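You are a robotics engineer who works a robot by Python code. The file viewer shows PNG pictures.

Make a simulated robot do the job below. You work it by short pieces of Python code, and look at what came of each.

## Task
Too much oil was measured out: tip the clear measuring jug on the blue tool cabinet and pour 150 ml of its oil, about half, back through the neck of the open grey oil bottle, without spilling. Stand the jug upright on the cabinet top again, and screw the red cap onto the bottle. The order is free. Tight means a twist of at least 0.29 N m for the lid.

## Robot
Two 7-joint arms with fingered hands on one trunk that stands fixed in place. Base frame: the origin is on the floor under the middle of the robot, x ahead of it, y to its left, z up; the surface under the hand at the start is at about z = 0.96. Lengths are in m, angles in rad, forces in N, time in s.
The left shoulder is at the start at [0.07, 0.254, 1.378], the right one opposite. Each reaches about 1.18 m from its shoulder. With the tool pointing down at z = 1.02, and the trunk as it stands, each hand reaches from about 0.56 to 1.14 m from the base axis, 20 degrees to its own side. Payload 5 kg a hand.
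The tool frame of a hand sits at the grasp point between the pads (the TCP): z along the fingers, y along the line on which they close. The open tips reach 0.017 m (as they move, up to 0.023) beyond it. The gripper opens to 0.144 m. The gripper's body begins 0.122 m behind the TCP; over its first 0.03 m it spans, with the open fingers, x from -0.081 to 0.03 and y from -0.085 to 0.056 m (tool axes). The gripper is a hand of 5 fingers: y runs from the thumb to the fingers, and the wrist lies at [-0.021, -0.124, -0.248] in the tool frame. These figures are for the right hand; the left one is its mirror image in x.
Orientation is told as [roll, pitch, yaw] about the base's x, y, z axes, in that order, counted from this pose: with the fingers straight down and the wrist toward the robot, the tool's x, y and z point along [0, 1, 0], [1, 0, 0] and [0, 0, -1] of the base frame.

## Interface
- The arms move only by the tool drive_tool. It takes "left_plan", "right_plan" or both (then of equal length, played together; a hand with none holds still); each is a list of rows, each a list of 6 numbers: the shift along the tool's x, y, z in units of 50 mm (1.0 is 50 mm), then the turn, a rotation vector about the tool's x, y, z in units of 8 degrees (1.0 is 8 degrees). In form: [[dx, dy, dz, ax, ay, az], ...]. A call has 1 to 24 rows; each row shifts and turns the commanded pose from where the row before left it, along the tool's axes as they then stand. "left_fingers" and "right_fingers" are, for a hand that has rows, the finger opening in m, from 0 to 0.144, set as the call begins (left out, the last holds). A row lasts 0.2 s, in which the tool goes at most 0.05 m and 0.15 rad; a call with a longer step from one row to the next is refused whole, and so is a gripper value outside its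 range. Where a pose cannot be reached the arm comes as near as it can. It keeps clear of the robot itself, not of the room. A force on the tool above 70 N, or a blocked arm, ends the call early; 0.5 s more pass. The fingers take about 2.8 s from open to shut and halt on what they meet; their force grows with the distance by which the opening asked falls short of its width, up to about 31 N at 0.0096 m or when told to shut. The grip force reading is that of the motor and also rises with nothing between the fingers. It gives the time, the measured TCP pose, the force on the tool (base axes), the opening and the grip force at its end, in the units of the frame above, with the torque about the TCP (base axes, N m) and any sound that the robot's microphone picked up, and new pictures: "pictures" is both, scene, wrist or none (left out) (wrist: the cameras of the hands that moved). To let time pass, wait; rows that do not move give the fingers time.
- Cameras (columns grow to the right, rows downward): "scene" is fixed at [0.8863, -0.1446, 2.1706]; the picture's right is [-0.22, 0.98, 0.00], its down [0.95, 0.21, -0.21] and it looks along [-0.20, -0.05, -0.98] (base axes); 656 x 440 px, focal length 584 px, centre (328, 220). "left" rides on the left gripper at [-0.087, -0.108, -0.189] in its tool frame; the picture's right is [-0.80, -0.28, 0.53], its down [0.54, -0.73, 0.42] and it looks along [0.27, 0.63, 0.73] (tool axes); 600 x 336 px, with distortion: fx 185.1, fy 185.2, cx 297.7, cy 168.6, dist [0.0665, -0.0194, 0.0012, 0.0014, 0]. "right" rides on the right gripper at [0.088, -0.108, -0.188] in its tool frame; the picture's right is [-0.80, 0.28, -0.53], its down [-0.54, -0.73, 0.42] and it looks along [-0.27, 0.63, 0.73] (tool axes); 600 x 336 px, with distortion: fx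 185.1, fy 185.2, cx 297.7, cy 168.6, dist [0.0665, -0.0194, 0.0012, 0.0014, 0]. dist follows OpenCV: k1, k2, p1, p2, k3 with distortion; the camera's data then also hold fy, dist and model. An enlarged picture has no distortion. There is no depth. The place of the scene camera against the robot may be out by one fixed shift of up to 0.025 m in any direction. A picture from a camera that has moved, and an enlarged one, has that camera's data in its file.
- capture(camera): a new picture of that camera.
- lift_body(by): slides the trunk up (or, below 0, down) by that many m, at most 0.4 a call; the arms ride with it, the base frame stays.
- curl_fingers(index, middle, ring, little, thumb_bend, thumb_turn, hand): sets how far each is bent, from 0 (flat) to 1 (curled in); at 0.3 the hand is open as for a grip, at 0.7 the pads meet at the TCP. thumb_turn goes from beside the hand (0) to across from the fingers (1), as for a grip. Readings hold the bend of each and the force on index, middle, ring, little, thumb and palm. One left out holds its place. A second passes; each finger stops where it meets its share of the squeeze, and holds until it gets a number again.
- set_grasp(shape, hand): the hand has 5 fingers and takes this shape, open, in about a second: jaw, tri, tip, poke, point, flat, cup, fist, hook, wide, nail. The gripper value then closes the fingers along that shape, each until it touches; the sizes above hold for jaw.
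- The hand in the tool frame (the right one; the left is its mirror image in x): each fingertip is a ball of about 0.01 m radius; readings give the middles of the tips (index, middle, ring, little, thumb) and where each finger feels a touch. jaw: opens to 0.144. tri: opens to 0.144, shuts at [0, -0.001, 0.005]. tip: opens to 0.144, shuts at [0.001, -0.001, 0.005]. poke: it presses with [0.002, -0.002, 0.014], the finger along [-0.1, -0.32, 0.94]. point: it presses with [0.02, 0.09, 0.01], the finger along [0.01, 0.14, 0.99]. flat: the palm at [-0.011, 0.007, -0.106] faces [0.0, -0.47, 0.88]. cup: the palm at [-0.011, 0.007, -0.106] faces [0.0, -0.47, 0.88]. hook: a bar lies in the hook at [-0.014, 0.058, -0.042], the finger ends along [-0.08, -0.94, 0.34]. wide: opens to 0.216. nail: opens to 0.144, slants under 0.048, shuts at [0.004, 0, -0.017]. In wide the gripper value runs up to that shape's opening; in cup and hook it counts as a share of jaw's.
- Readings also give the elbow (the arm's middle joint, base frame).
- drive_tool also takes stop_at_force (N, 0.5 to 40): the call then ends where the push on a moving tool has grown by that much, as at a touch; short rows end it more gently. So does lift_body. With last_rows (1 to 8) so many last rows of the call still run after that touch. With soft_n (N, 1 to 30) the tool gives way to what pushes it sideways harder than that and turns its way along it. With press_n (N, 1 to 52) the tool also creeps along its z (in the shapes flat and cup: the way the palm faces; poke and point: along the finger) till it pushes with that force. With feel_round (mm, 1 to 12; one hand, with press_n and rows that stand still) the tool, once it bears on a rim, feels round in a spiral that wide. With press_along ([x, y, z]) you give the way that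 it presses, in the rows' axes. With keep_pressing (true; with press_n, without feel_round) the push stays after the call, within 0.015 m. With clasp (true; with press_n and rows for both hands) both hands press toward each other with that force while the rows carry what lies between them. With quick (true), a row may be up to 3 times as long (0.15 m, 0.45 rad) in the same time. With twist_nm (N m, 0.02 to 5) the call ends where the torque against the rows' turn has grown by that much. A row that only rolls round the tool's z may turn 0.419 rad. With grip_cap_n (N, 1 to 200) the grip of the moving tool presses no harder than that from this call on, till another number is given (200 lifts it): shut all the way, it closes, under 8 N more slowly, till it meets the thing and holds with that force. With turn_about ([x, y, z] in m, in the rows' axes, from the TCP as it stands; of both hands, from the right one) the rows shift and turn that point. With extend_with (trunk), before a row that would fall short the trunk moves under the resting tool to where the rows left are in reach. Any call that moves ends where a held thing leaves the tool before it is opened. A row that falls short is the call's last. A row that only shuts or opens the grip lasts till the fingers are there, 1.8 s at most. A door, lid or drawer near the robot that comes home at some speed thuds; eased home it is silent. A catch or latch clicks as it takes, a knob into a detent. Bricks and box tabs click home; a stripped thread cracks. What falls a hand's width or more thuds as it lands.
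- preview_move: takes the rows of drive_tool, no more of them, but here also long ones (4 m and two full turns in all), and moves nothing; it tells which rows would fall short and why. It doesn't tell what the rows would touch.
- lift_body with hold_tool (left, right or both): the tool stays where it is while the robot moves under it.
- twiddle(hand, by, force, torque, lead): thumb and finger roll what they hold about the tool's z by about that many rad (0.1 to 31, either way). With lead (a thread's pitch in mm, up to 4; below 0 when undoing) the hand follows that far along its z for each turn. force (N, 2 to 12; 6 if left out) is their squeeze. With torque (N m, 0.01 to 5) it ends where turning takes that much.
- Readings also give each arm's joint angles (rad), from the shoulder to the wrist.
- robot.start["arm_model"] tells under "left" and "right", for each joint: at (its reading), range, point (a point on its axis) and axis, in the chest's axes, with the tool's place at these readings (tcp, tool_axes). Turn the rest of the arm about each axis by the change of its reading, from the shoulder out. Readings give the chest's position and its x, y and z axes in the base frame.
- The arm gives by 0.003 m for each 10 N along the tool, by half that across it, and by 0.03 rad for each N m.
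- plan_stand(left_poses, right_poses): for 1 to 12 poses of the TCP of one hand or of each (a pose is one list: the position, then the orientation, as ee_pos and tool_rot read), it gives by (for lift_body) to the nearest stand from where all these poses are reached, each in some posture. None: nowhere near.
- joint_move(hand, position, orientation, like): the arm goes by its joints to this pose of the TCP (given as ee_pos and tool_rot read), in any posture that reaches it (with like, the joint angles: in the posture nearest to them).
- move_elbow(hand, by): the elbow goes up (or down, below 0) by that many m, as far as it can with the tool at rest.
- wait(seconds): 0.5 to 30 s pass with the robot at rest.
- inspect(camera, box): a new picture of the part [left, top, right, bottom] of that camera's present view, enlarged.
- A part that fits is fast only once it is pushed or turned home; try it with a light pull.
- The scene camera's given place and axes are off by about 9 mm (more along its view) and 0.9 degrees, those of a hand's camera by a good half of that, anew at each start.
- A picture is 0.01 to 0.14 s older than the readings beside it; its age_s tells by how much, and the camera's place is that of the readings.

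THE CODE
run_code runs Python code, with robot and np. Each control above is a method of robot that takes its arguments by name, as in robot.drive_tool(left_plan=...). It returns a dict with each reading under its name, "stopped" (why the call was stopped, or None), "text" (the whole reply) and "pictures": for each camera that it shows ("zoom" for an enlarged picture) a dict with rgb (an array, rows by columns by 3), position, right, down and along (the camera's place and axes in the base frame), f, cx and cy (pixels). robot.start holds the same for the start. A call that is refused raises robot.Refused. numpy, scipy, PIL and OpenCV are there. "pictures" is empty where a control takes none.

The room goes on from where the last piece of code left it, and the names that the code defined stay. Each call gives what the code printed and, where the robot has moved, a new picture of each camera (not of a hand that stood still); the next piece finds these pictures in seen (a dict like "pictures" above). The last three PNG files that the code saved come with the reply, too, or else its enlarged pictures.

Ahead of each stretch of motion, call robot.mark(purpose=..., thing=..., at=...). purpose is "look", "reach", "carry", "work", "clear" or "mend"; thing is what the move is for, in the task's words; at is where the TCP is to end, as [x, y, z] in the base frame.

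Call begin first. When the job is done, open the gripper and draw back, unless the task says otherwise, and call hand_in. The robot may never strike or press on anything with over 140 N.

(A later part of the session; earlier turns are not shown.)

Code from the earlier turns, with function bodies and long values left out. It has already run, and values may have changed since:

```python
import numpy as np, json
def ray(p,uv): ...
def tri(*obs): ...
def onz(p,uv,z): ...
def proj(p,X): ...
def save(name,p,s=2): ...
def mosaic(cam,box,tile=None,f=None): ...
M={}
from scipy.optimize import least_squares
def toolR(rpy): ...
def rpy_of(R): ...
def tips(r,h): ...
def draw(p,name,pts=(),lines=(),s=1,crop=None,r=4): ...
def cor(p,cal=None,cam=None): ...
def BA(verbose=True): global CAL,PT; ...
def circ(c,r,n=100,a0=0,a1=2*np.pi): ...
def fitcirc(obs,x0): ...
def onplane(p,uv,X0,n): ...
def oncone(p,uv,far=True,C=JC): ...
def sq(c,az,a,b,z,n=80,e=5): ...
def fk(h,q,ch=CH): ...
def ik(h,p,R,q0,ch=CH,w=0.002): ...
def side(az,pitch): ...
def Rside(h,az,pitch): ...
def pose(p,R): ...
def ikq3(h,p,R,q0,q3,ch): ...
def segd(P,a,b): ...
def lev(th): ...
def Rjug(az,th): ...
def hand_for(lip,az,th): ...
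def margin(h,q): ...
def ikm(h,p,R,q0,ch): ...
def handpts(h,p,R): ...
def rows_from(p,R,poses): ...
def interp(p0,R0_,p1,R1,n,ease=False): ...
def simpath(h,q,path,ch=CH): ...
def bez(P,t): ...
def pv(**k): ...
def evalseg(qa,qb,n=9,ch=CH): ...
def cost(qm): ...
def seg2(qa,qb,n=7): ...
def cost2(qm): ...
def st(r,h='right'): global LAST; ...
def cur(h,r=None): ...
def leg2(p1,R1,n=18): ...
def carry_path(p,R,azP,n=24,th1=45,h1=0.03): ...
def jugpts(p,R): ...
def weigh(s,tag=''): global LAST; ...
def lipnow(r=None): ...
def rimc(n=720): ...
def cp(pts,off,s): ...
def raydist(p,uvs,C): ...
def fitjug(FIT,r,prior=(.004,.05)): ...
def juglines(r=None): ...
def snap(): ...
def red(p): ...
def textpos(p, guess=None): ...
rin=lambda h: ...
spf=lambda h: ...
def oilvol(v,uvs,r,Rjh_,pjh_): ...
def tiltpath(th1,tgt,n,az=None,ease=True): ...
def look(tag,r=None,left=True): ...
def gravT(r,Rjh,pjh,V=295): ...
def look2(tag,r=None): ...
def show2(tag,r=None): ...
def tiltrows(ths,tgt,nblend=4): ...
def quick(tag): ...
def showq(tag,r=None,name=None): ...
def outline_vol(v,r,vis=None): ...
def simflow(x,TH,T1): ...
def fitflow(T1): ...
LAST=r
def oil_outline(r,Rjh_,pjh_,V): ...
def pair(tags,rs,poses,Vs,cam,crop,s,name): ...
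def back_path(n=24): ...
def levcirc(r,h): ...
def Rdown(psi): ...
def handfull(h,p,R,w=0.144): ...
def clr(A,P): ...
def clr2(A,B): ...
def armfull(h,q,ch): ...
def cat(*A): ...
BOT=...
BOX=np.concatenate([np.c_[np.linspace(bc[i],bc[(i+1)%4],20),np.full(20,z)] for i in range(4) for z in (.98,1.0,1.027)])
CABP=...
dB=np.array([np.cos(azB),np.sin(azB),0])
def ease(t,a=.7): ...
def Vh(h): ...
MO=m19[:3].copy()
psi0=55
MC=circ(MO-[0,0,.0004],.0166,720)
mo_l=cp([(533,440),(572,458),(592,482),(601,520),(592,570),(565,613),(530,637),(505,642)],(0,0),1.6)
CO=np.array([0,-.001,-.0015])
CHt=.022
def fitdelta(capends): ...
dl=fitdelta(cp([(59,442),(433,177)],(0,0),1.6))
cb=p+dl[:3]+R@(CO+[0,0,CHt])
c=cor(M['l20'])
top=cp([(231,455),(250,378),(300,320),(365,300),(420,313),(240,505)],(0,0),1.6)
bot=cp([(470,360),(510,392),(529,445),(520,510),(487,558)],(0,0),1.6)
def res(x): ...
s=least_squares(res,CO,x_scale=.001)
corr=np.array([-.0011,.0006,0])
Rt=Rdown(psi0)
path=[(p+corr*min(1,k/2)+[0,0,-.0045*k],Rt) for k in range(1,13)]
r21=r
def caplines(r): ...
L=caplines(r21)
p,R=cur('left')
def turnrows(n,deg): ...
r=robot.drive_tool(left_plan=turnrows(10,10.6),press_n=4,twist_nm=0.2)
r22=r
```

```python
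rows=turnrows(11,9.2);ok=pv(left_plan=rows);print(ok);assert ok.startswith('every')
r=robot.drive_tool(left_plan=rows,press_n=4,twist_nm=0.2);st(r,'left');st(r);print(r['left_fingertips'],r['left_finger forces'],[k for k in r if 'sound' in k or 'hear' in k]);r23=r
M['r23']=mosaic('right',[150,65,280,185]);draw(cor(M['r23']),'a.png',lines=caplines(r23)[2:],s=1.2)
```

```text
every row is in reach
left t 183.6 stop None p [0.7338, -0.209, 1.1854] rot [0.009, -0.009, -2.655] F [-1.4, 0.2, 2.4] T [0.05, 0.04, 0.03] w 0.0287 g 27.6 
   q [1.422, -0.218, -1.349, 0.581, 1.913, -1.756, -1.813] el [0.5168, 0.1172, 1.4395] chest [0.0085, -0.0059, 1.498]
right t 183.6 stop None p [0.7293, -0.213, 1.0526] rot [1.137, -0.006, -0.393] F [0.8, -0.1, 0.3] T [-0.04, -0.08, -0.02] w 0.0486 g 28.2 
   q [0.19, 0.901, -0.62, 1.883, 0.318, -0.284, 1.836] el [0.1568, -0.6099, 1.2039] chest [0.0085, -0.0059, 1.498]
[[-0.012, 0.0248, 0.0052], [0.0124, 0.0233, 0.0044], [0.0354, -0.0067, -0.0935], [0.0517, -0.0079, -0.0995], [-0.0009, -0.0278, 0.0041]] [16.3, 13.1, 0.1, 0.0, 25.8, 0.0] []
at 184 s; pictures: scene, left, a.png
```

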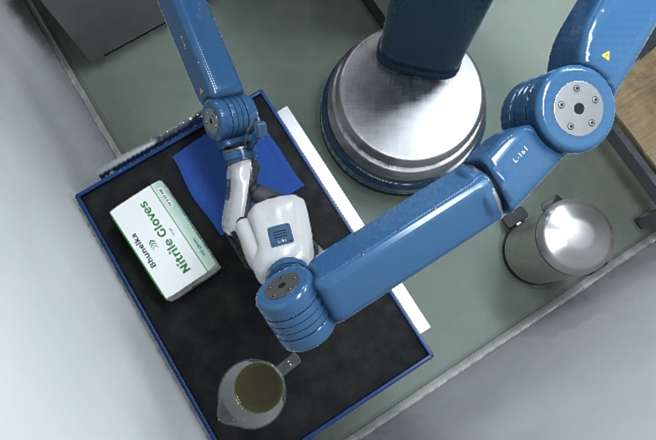

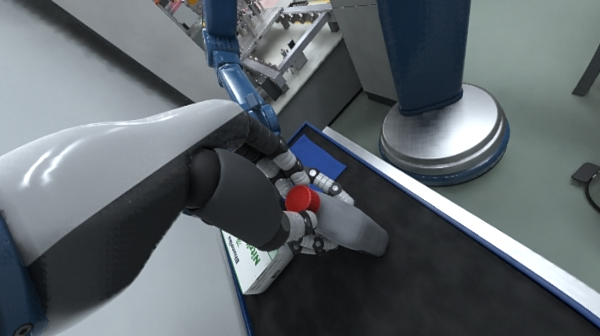

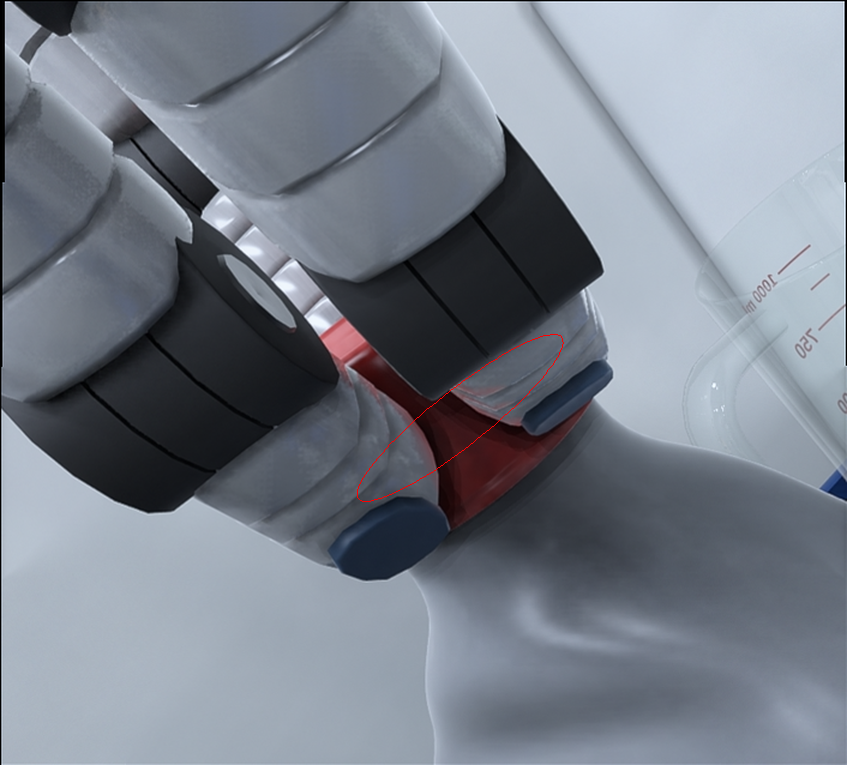

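```python
rows=[[0]*6]*3+[[0,0,0,0,0,-a/8.] for a in (8,16,21,22,22,22,22,22,21,15,7)]
ok=pv(left_plan=rows);print(ok);assert ok.startswith('every')
r=robot.drive_tool(left_plan=rows,left_fingers=0.054);st(r,'left');print(r['left_fingertips'],r['left_finger forces']);r24=r
M['r24']=mosaic('right',[150,65,280,185]);M['l24']=mosaic('left',[260,150,370,260]);draw(cor(M['r24']),'a.png',lines=caplines(r24),s=1.2)
p,R=cur('left');c=cor(M['l24']);draw(c,'b.png',lines=[p+(circ([0,0,z],rr)+CO)@R.T for z,rr in ((0,.019),(CHt,.0197))],s=1.3)
```

```text
every row is in reach
left t 188.4 stop None p [0.7324, -0.207, 1.1821] rot [-0.008, 0.011, 0.795] F [1.1, 0.3, -0.4] T [0.03, 0.01, -0.01] w 0.0541 g 0.1 
   q [1.461, -0.15, -1.567, 1.272, 0.925, -1.918, 2.131] el [0.5287, 0.149, 1.4452] chest [0.0089, -0.0046, 1.4956]
[[-0.0116, 0.0376, 0.0061], [0.0127, 0.0369, 0.0052], [0.035, -0.01, -0.0789], [0.0523, -0.0124, -0.0878], [-0.0004, -0.0383, 0.0037]] [0.0, 0.1, 0.1, 0.1, 0.0, 0.0]
at 188 s; pictures: scene, left, a.png, b.png
```

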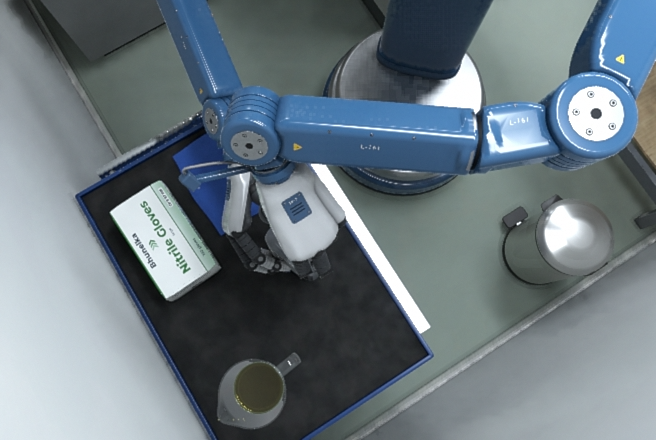

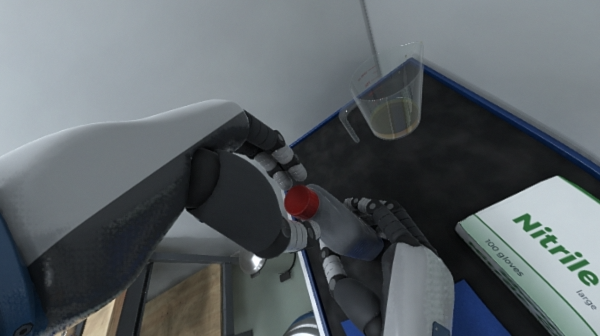

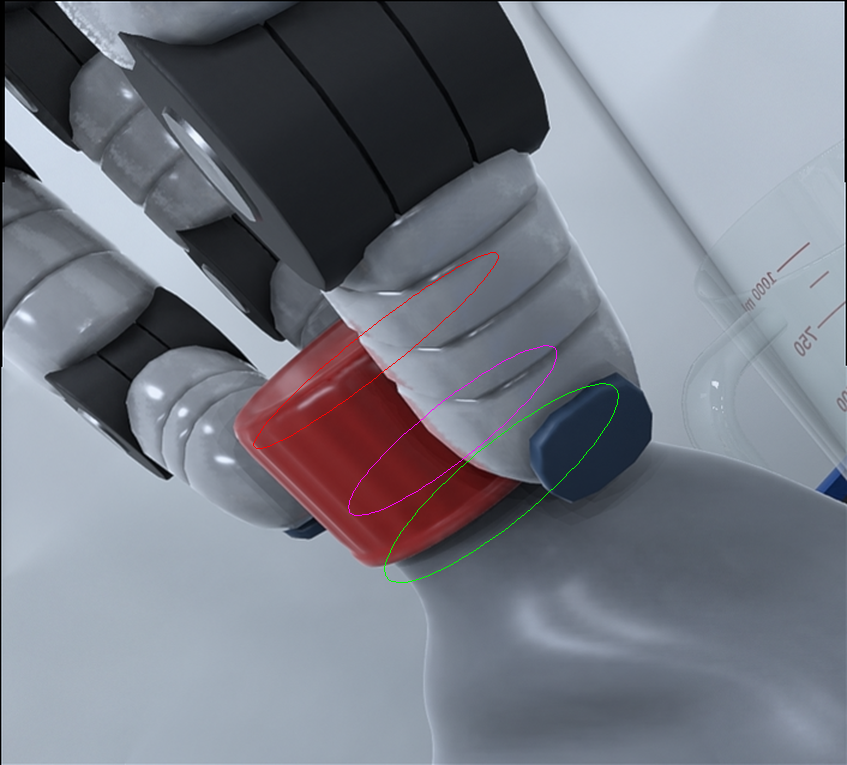

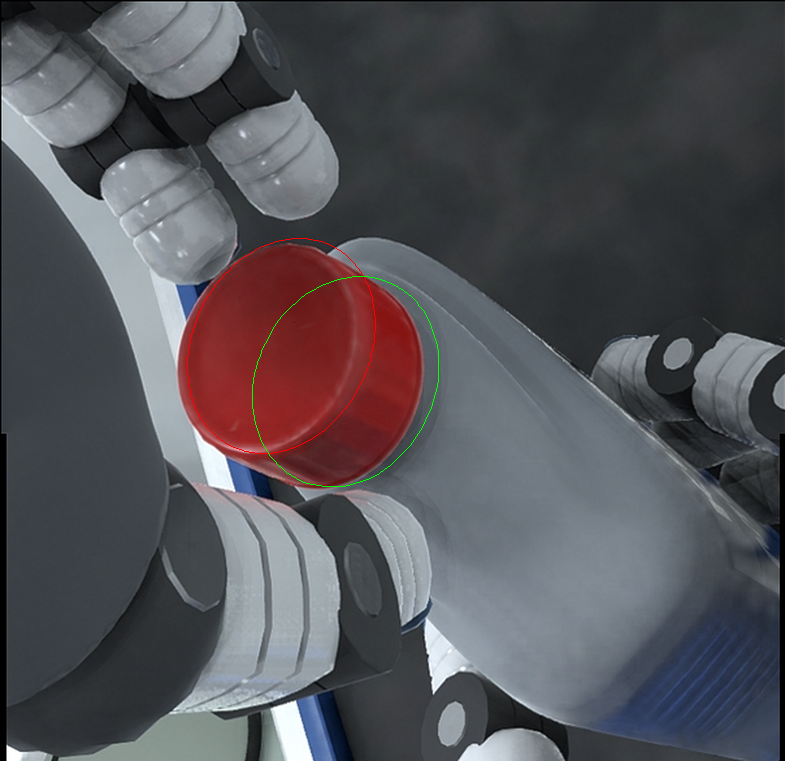

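```python
p,R=cur('left');psi=np.degrees(LAST['left_tool_rot'][2])
rows=rows_from(p,R,[(p+[.0004,-.0003,0],Rdown(psi))])+[[0]*6]*4
r=robot.drive_tool(left_plan=rows,left_fingers=0.015);st(r,'left');print(r['left_finger forces'],r['left_fingertips'])
rows=turnrows(22,8.8);ok=pv(left_plan=rows);print(ok);assert ok.startswith('every')
r=robot.drive_tool(left_plan=rows,press_n=4,twist_nm=0.2);st(r,'left');st(r);print(r['left_fingertips'],r['left_finger forces']);r25=r
print([l for l in r['text'].split('\n') if not l.startswith(('left_','right_','chest','trunk'))])
M['r25']=mosaic('right',[150,65,280,185]);draw(cor(M['r25']),'a.png',s=1.2)
```

```text
left t 189.9 stop None p [0.7327, -0.2073, 1.1811] rot [0.003, -0.007, 0.795] F [-0.5, -0.9, 0.1] T [-0.01, -0.02, 0.02] w 0.0278 g 31.2 
   q [1.464, -0.166, -1.578, 1.253, 0.922, -1.927, 2.121] el [0.523, 0.1406, 1.4468] chest [0.0089, -0.0045, 1.4956]
[14.7, 13.3, 0.0, 0.0, 28.5, 0.0] [[-0.0115, 0.0224, 0.0061], [0.0133, 0.0239, 0.0054], [0.0354, -0.0102, -0.0852], [0.0505, -0.0103, -0.094], [0.0002, -0.0272, 0.003]]
every row is in reach
left t 192.2 stop stopped in row 9 (left hand): the torque grew by the amount asked; the commanded pose is now the measured one p [0.7338, -0.2077, 1.1824] rot [0.017, 0.006, -0.346] F [1.1, -1.1, -0.3] T [0.02, 0.0, 0.25] w 0.0274 g 31.0 
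   q [1.48, 0.129, -1.593, 1.595, 0.873, -1.292, 1.215] el [0.5376, 0.2779, 1.4516] chest [0.0078, -0.0048, 1.4961]
right t 192.2 stop stopped in row 9 (left hand): the torque grew by the amount asked; the commanded pose is now the measured one p [0.7297, -0.2134, 1.0515] rot [1.137, -0.005, -0.408] F [0.1, 1.8, -0.2] T [-0.03, -0.1, -0.24] w 0.049 g 29.7 
   q [0.176, 0.89, -0.597, 1.894, 0.302, -0.304, 1.84] el [0.1552, -0.6055, 1.1979] chest [0.0078, -0.0048, 1.4961]
[[-0.0123, 0.0241, 0.0062], [0.0126, 0.0231, 0.005], [0.0353, -0.006, -0.0931], [0.0518, -0.0076, -0.1001], [-0.0041, -0.0265, 0.0036]] [15.8, 16.9, 0.1, 0.1, 30.5, 0.0]
['clock: 192.2', "left joints allow a turn about the tool's z of: [2.443, -1.745]", 'stopped in row 9 (left hand): the torque grew by the amount asked; the commanded pose is now the measured one']
at 192 s; pictures: scene, left, a.png
```

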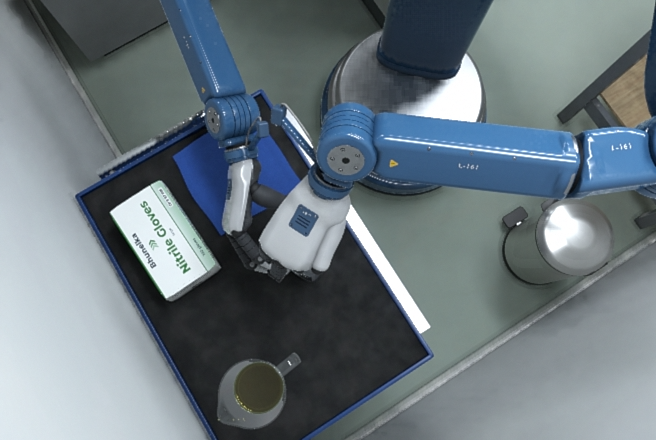

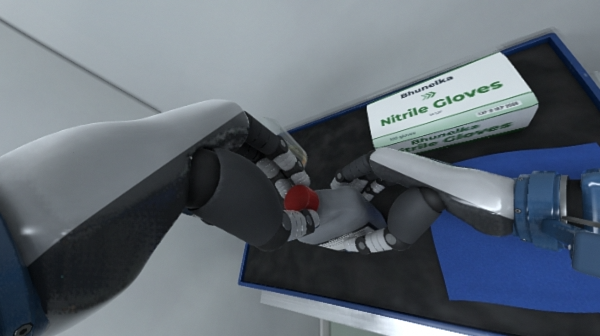

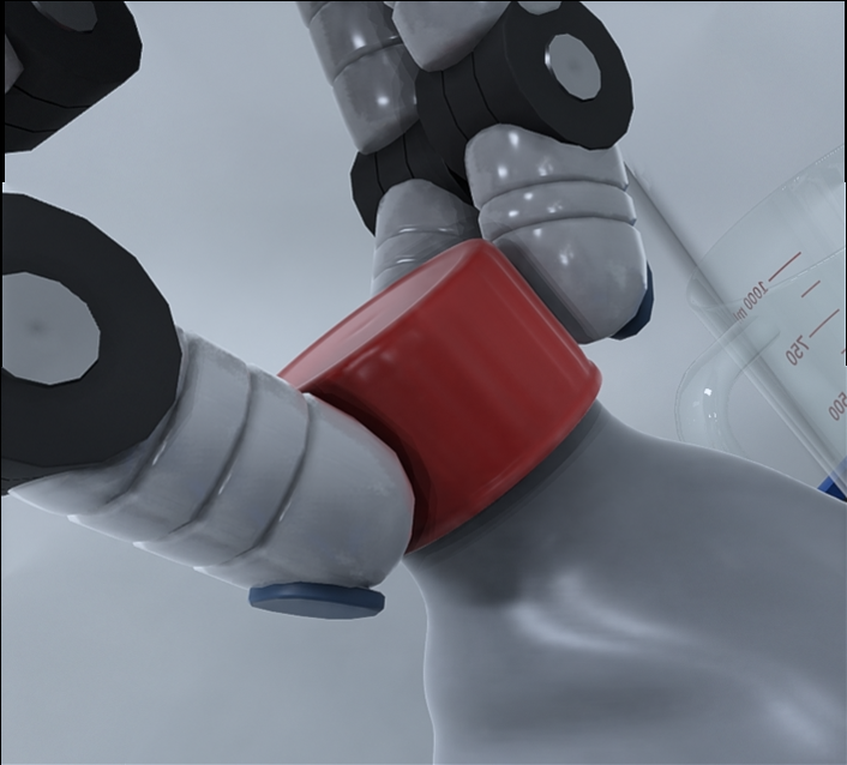

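```python
r=robot.drive_tool(left_plan=turnrows(14,1.6),press_n=3,twist_nm=0.16);st(r,'left');st(r);print(r['left_fingertips'],r['left_finger forces'],r['left_touch'])
print([l for l in r['text'].split('\n') if not l.startswith(('left_','right_','chest','trunk'))])
T=[]
for i in range(3):
    r=robot.wait(seconds=0.5);T.append((r['left_ft_torque'][2],r['right_ft_torque'][2]))
LAST=r;r26=r;print(T)
M['r26']=mosaic('right',[150,65,280,185]);draw(cor(M['r26']),'a.png',s=1.2)
```

```text
left t 193.3 stop stopped in row 4 (left hand): the torque grew by the amount asked; the commanded pose is now the measured one p [0.733, -0.2076, 1.1819] rot [0.017, 0.004, -0.386] F [-0.4, -1.3, 1.1] T [0.01, -0.02, 0.32] w 0.0274 g 31.0 
   q [1.477, 0.136, -1.59, 1.595, 0.876, -1.269, 1.175] el [0.5353, 0.2835, 1.4512] chest [0.0075, -0.0038, 1.495]
right t 193.3 stop stopped in row 4 (left hand): the torque grew by the amount asked; the commanded pose is now the measured one p [0.7312, -0.2135, 1.0517] rot [1.135, -0.008, -0.425] F [0.6, 1.0, 1.0] T [0.01, -0.02, -0.35] w 0.0481 g 29.2 
   q [0.162, 0.876, -0.578, 1.897, 0.286, -0.319, 1.845] el [0.1501, -0.6015, 1.1899] chest [0.0075, -0.0038, 1.495]
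[[-0.0123, 0.0241, 0.0062], [0.0126, 0.0231, 0.005], [0.0353, -0.006, -0.0931], [0.0518, -0.0076, -0.1001], [-0.0018, -0.0268, 0.0032]] [15.0, 17.9, 0.0, 0.0, 31.0, 0.0] [[-0.0094, 0.017, 0.0062], [0.0088, 0.0178, 0.0058], None, None, [-0.0008, -0.0196, 0.0037]]
['clock: 193.3', "left joints allow a turn about the tool's z of: [2.269, -1.92]", 'stopped in row 4 (left hand): the torque grew by the amount asked; the commanded pose is now the measured one']
[(0.44, -0.36), (0.41, -0.43), (0.45, -0.44)]
at 195 s; pictures: scene, a.png
```

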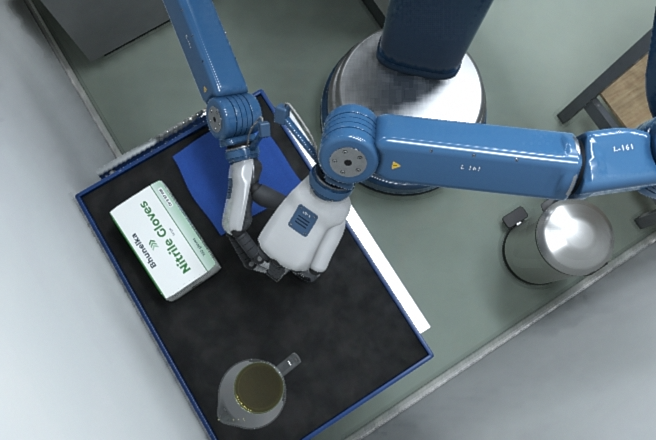

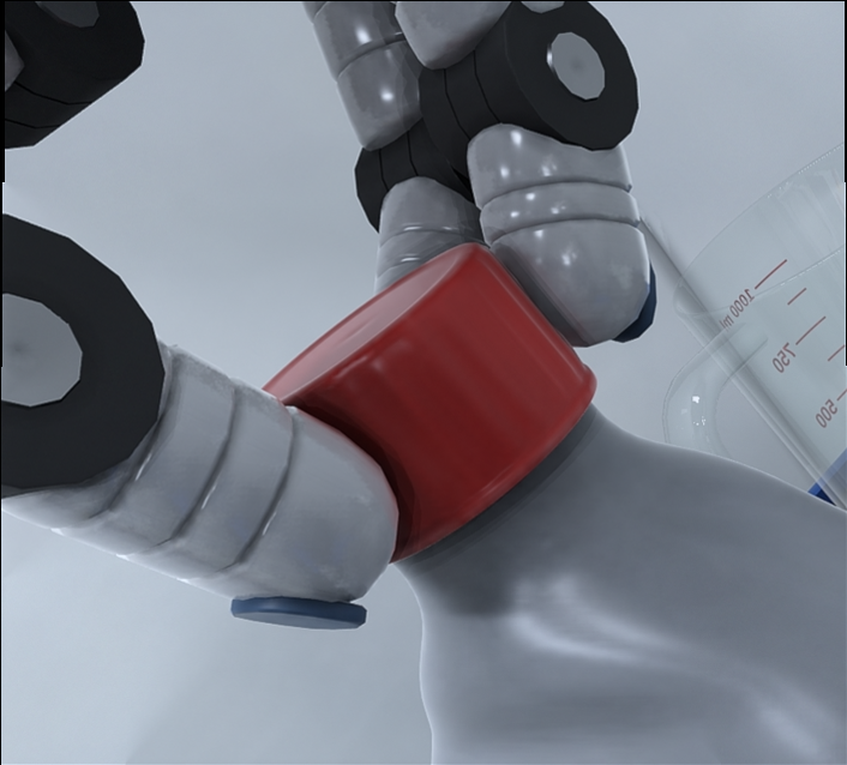

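```python
pl_,Rl_=cur('left')
endL=np.array([0.72,-0.06,1.36]);endR=np.array([0.675,-0.315,1.20])
robot.mark(purpose='clear',thing='red cap',at=[float(v) for v in endL])
path=[(pl_,Rl_)]*4+[(pl_+[0,0,z],Rl_) for z in (.008,.025,.045,.06)]
r=robot.drive_tool(left_plan=rows_from(pl_,Rl_,path),left_fingers=0.075);st(r,'left');st(r)
assert r['stopped'] is None
M['r27']=mosaic('right',[150,65,280,185]);draw(cor(M['r27']),'a.png',s=1.2)
pl_,Rl_=cur('left');pr_,Rr_=cur('right');n=16;pL=[];pR=[]
for k in range(1,n+1):
    s=ease(k/n);pL.append((bez([pl_,pl_+[0,0.02,.09],endL],s),Rl_))
    s=ease(np.clip((k-5)/(n-5),0,1));pR.append((bez([pr_,pr_-0.075*dB+[0,0,.045],endR],s),Rr_))
rL,rR=rows_from(pl_,Rl_,pL),rows_from(pr_,Rr_,pR);ok=pv(left_plan=rL,right_plan=rR);print(ok)
BOT2=BOT+np.r_[MO[:2]-[0.7341,-0.2065],0]
cl=np.array([[clr(handfull('right',*x_,.11),X) for X in (BOT2,BOX,CABP)]+[clr2(handfull('right',*x_,.11),handfull('left',*y_,.1))] for x_,y_ in zip(pR,pL)]);print(cl.min(0).round(3))
assert ok.startswith('every') and cl.min()>0.012
robot.mark(purpose='clear',thing='oil bottle',at=[float(v) for v in endR])
r=robot.drive_tool(left_plan=rL,right_plan=rR,right_fingers=0.115,left_fingers=0.1);st(r,'left');st(r);r28=r
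print([l for l in r['text'].split('\n') if not l.startswith(('left_','right_','chest','trunk'))])
```

```text
left t 198.4 stop None p [0.7331, -0.2084, 1.2409] rot [0.02, 0.004, -0.397] F [0.0, -0.7, -0.2] T [0.02, 0.02, 0.02] w 0.0748 g 0.1 
   q [1.531, 0.14, -1.538, 1.606, 0.944, -1.314, 1.131] el [0.5355, 0.2788, 1.4846] chest [0.0077, -0.0038, 1.5009]
right t 198.4 stop None p [0.7299, -0.2148, 1.0521] rot [1.136, -0.007, -0.414] F [0.3, -1.0, 3.6] T [-0.03, 0.0, 0.02] w 0.0487 g 28.9 
   q [0.169, 0.881, -0.593, 1.883, 0.297, -0.297, 1.838] el [0.1496, -0.6052, 1.1981] chest [0.0077, -0.0038, 1.5009]
every row is in reach
[0.02  0.033 0.024 0.121]
left t 202.9 stop None p [0.7211, -0.057, 1.3608] rot [0.02, 0.004, -0.397] F [0.6, 0.7, -0.6] T [0.01, 0.03, -0.04] w 0.0974 g 0.1 
   q [1.637, 0.442, -1.403, 1.845, 1.126, -1.407, 1.012] el [0.5038, 0.4204, 1.5355] chest [0.0077, -0.0026, 1.4998]
right t 202.9 stop None p [0.6756, -0.3123, 1.2006] rot [1.133, -0.006, -0.414] F [-0.1, 1.0, 0.8] T [-0.02, 0.02, 0.01] w 0.1179 g 0.1 
   q [-0.035, 1.293, -0.318, 2.133, 0.471, -0.262, 2.002] el [0.0993, -0.7005, 1.3632] chest [0.0077, -0.0026, 1.4998]
['clock: 202.9', "left joints allow a turn about the tool's z of: [3.316, -2.618]", "right joints allow a turn about the tool's z of: [2.967, -6.283]"]
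at 203 s; pictures: scene, right, left, a.png
```

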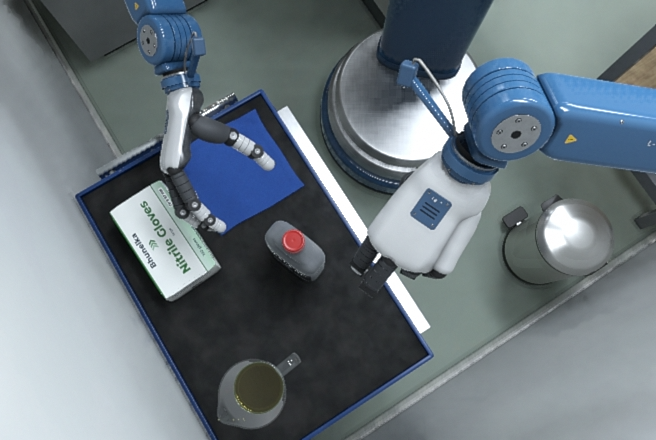

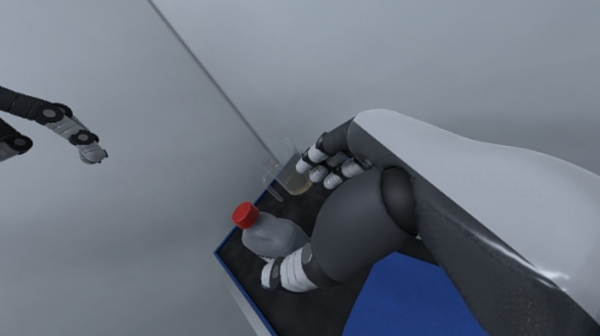

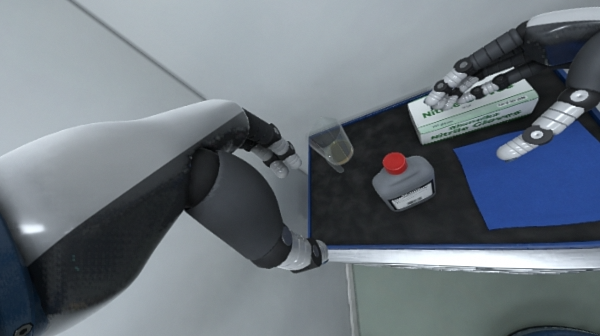

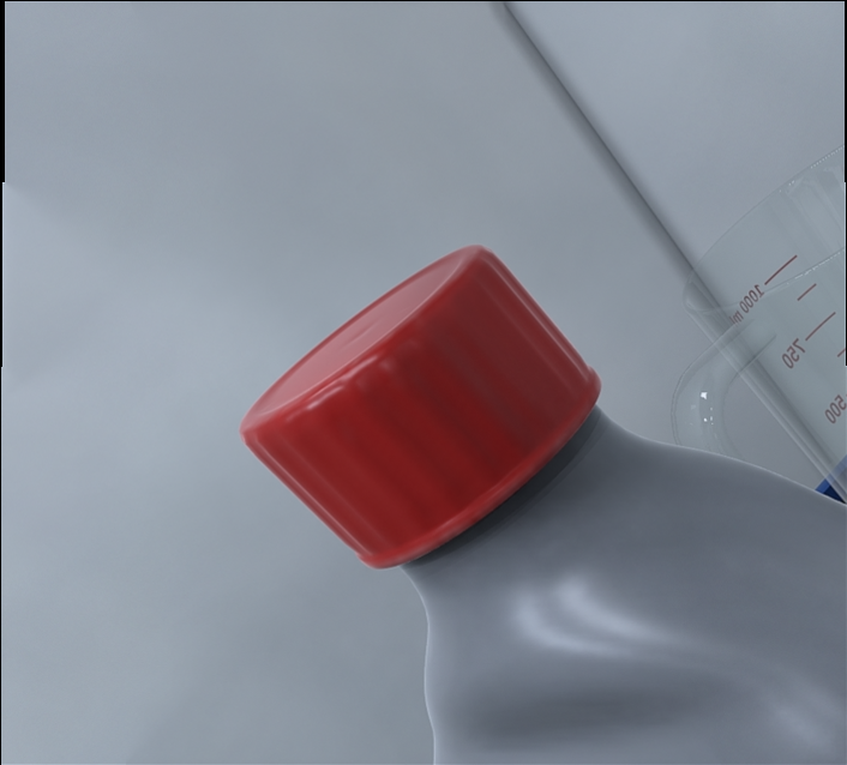

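```python
M['sF']=mosaic('scene',[60,70,450,440],f=1700);M['lF']=mosaic('left',[300,110,520,250])
draw(cor(M['sF']),'a.png',pts=[PT[k] for k in ['clB','clC','g2','b2']]);draw(cor(M['lF']),'b.png')
```

```text
at 203 s; pictures: a.png, b.png
```

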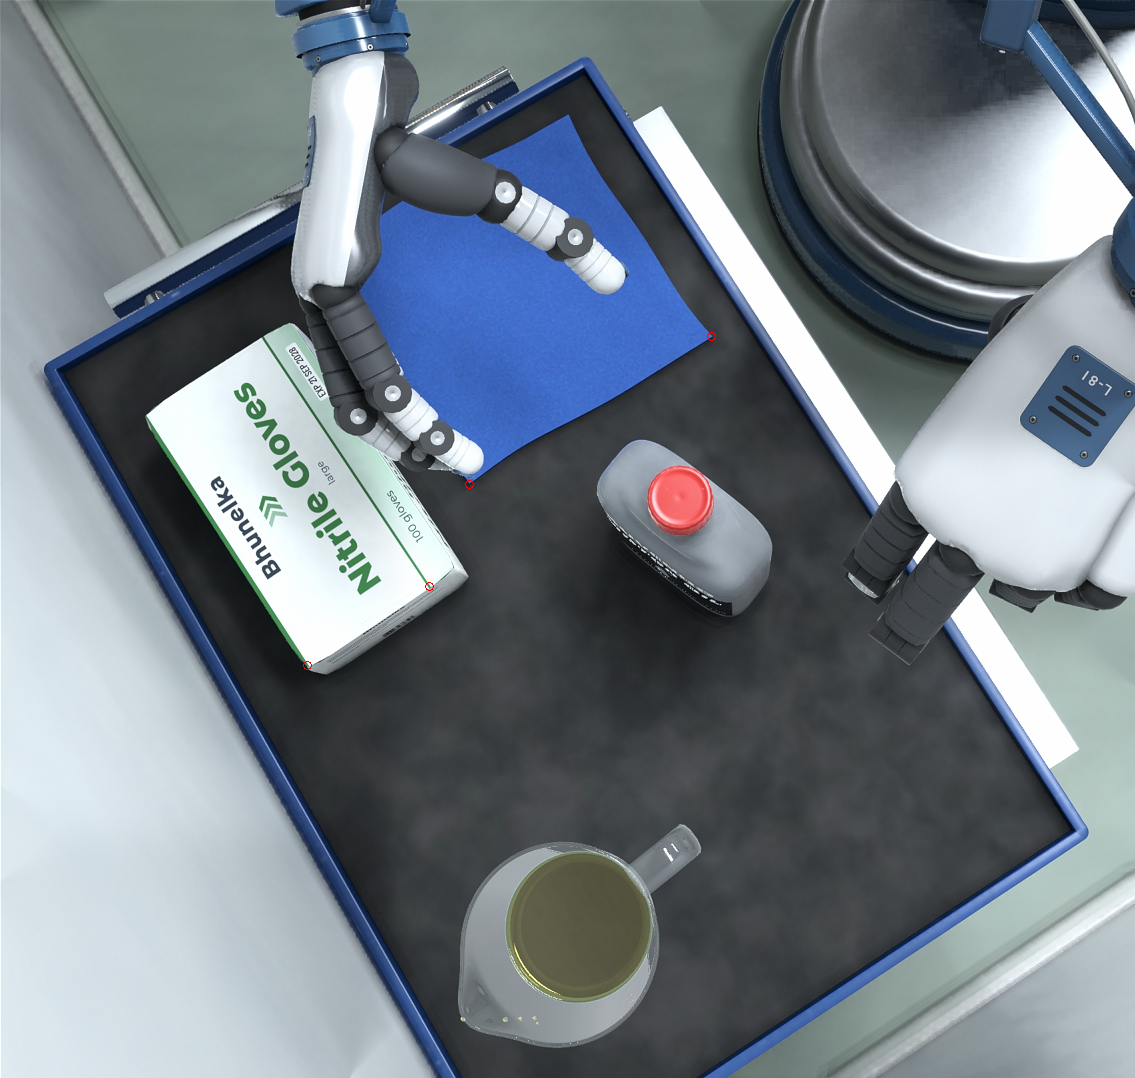

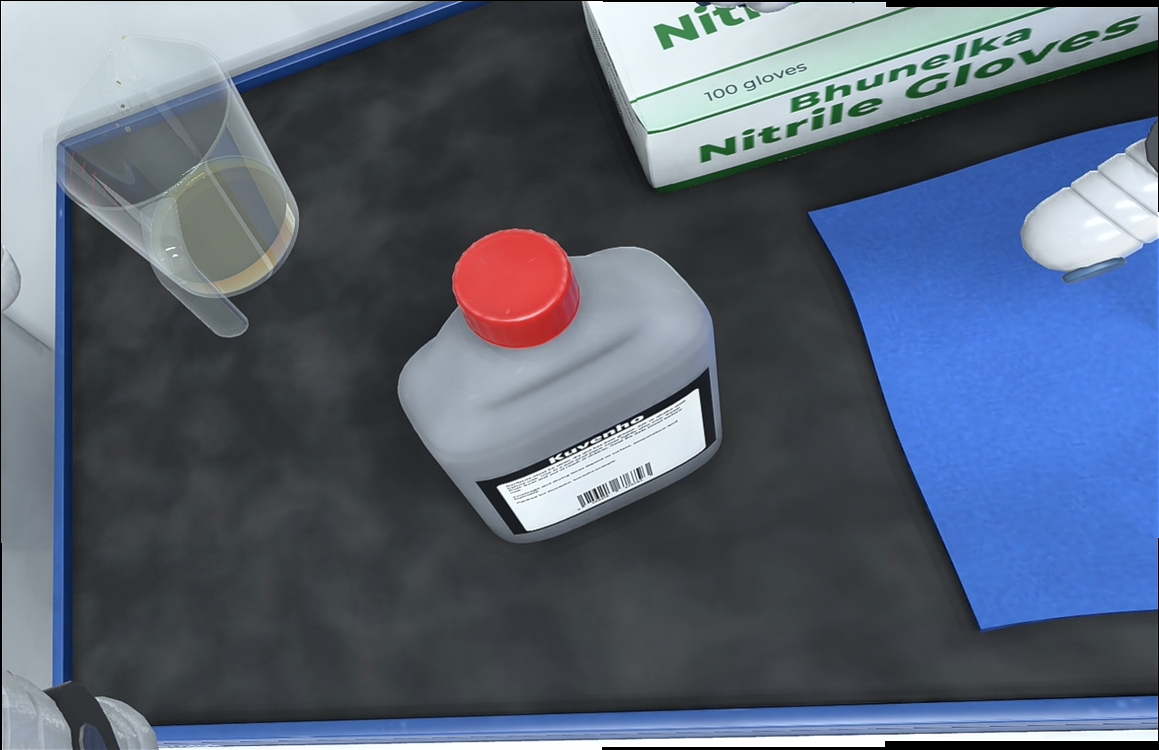

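Request:
hand_in()

```text
Handed in.
```

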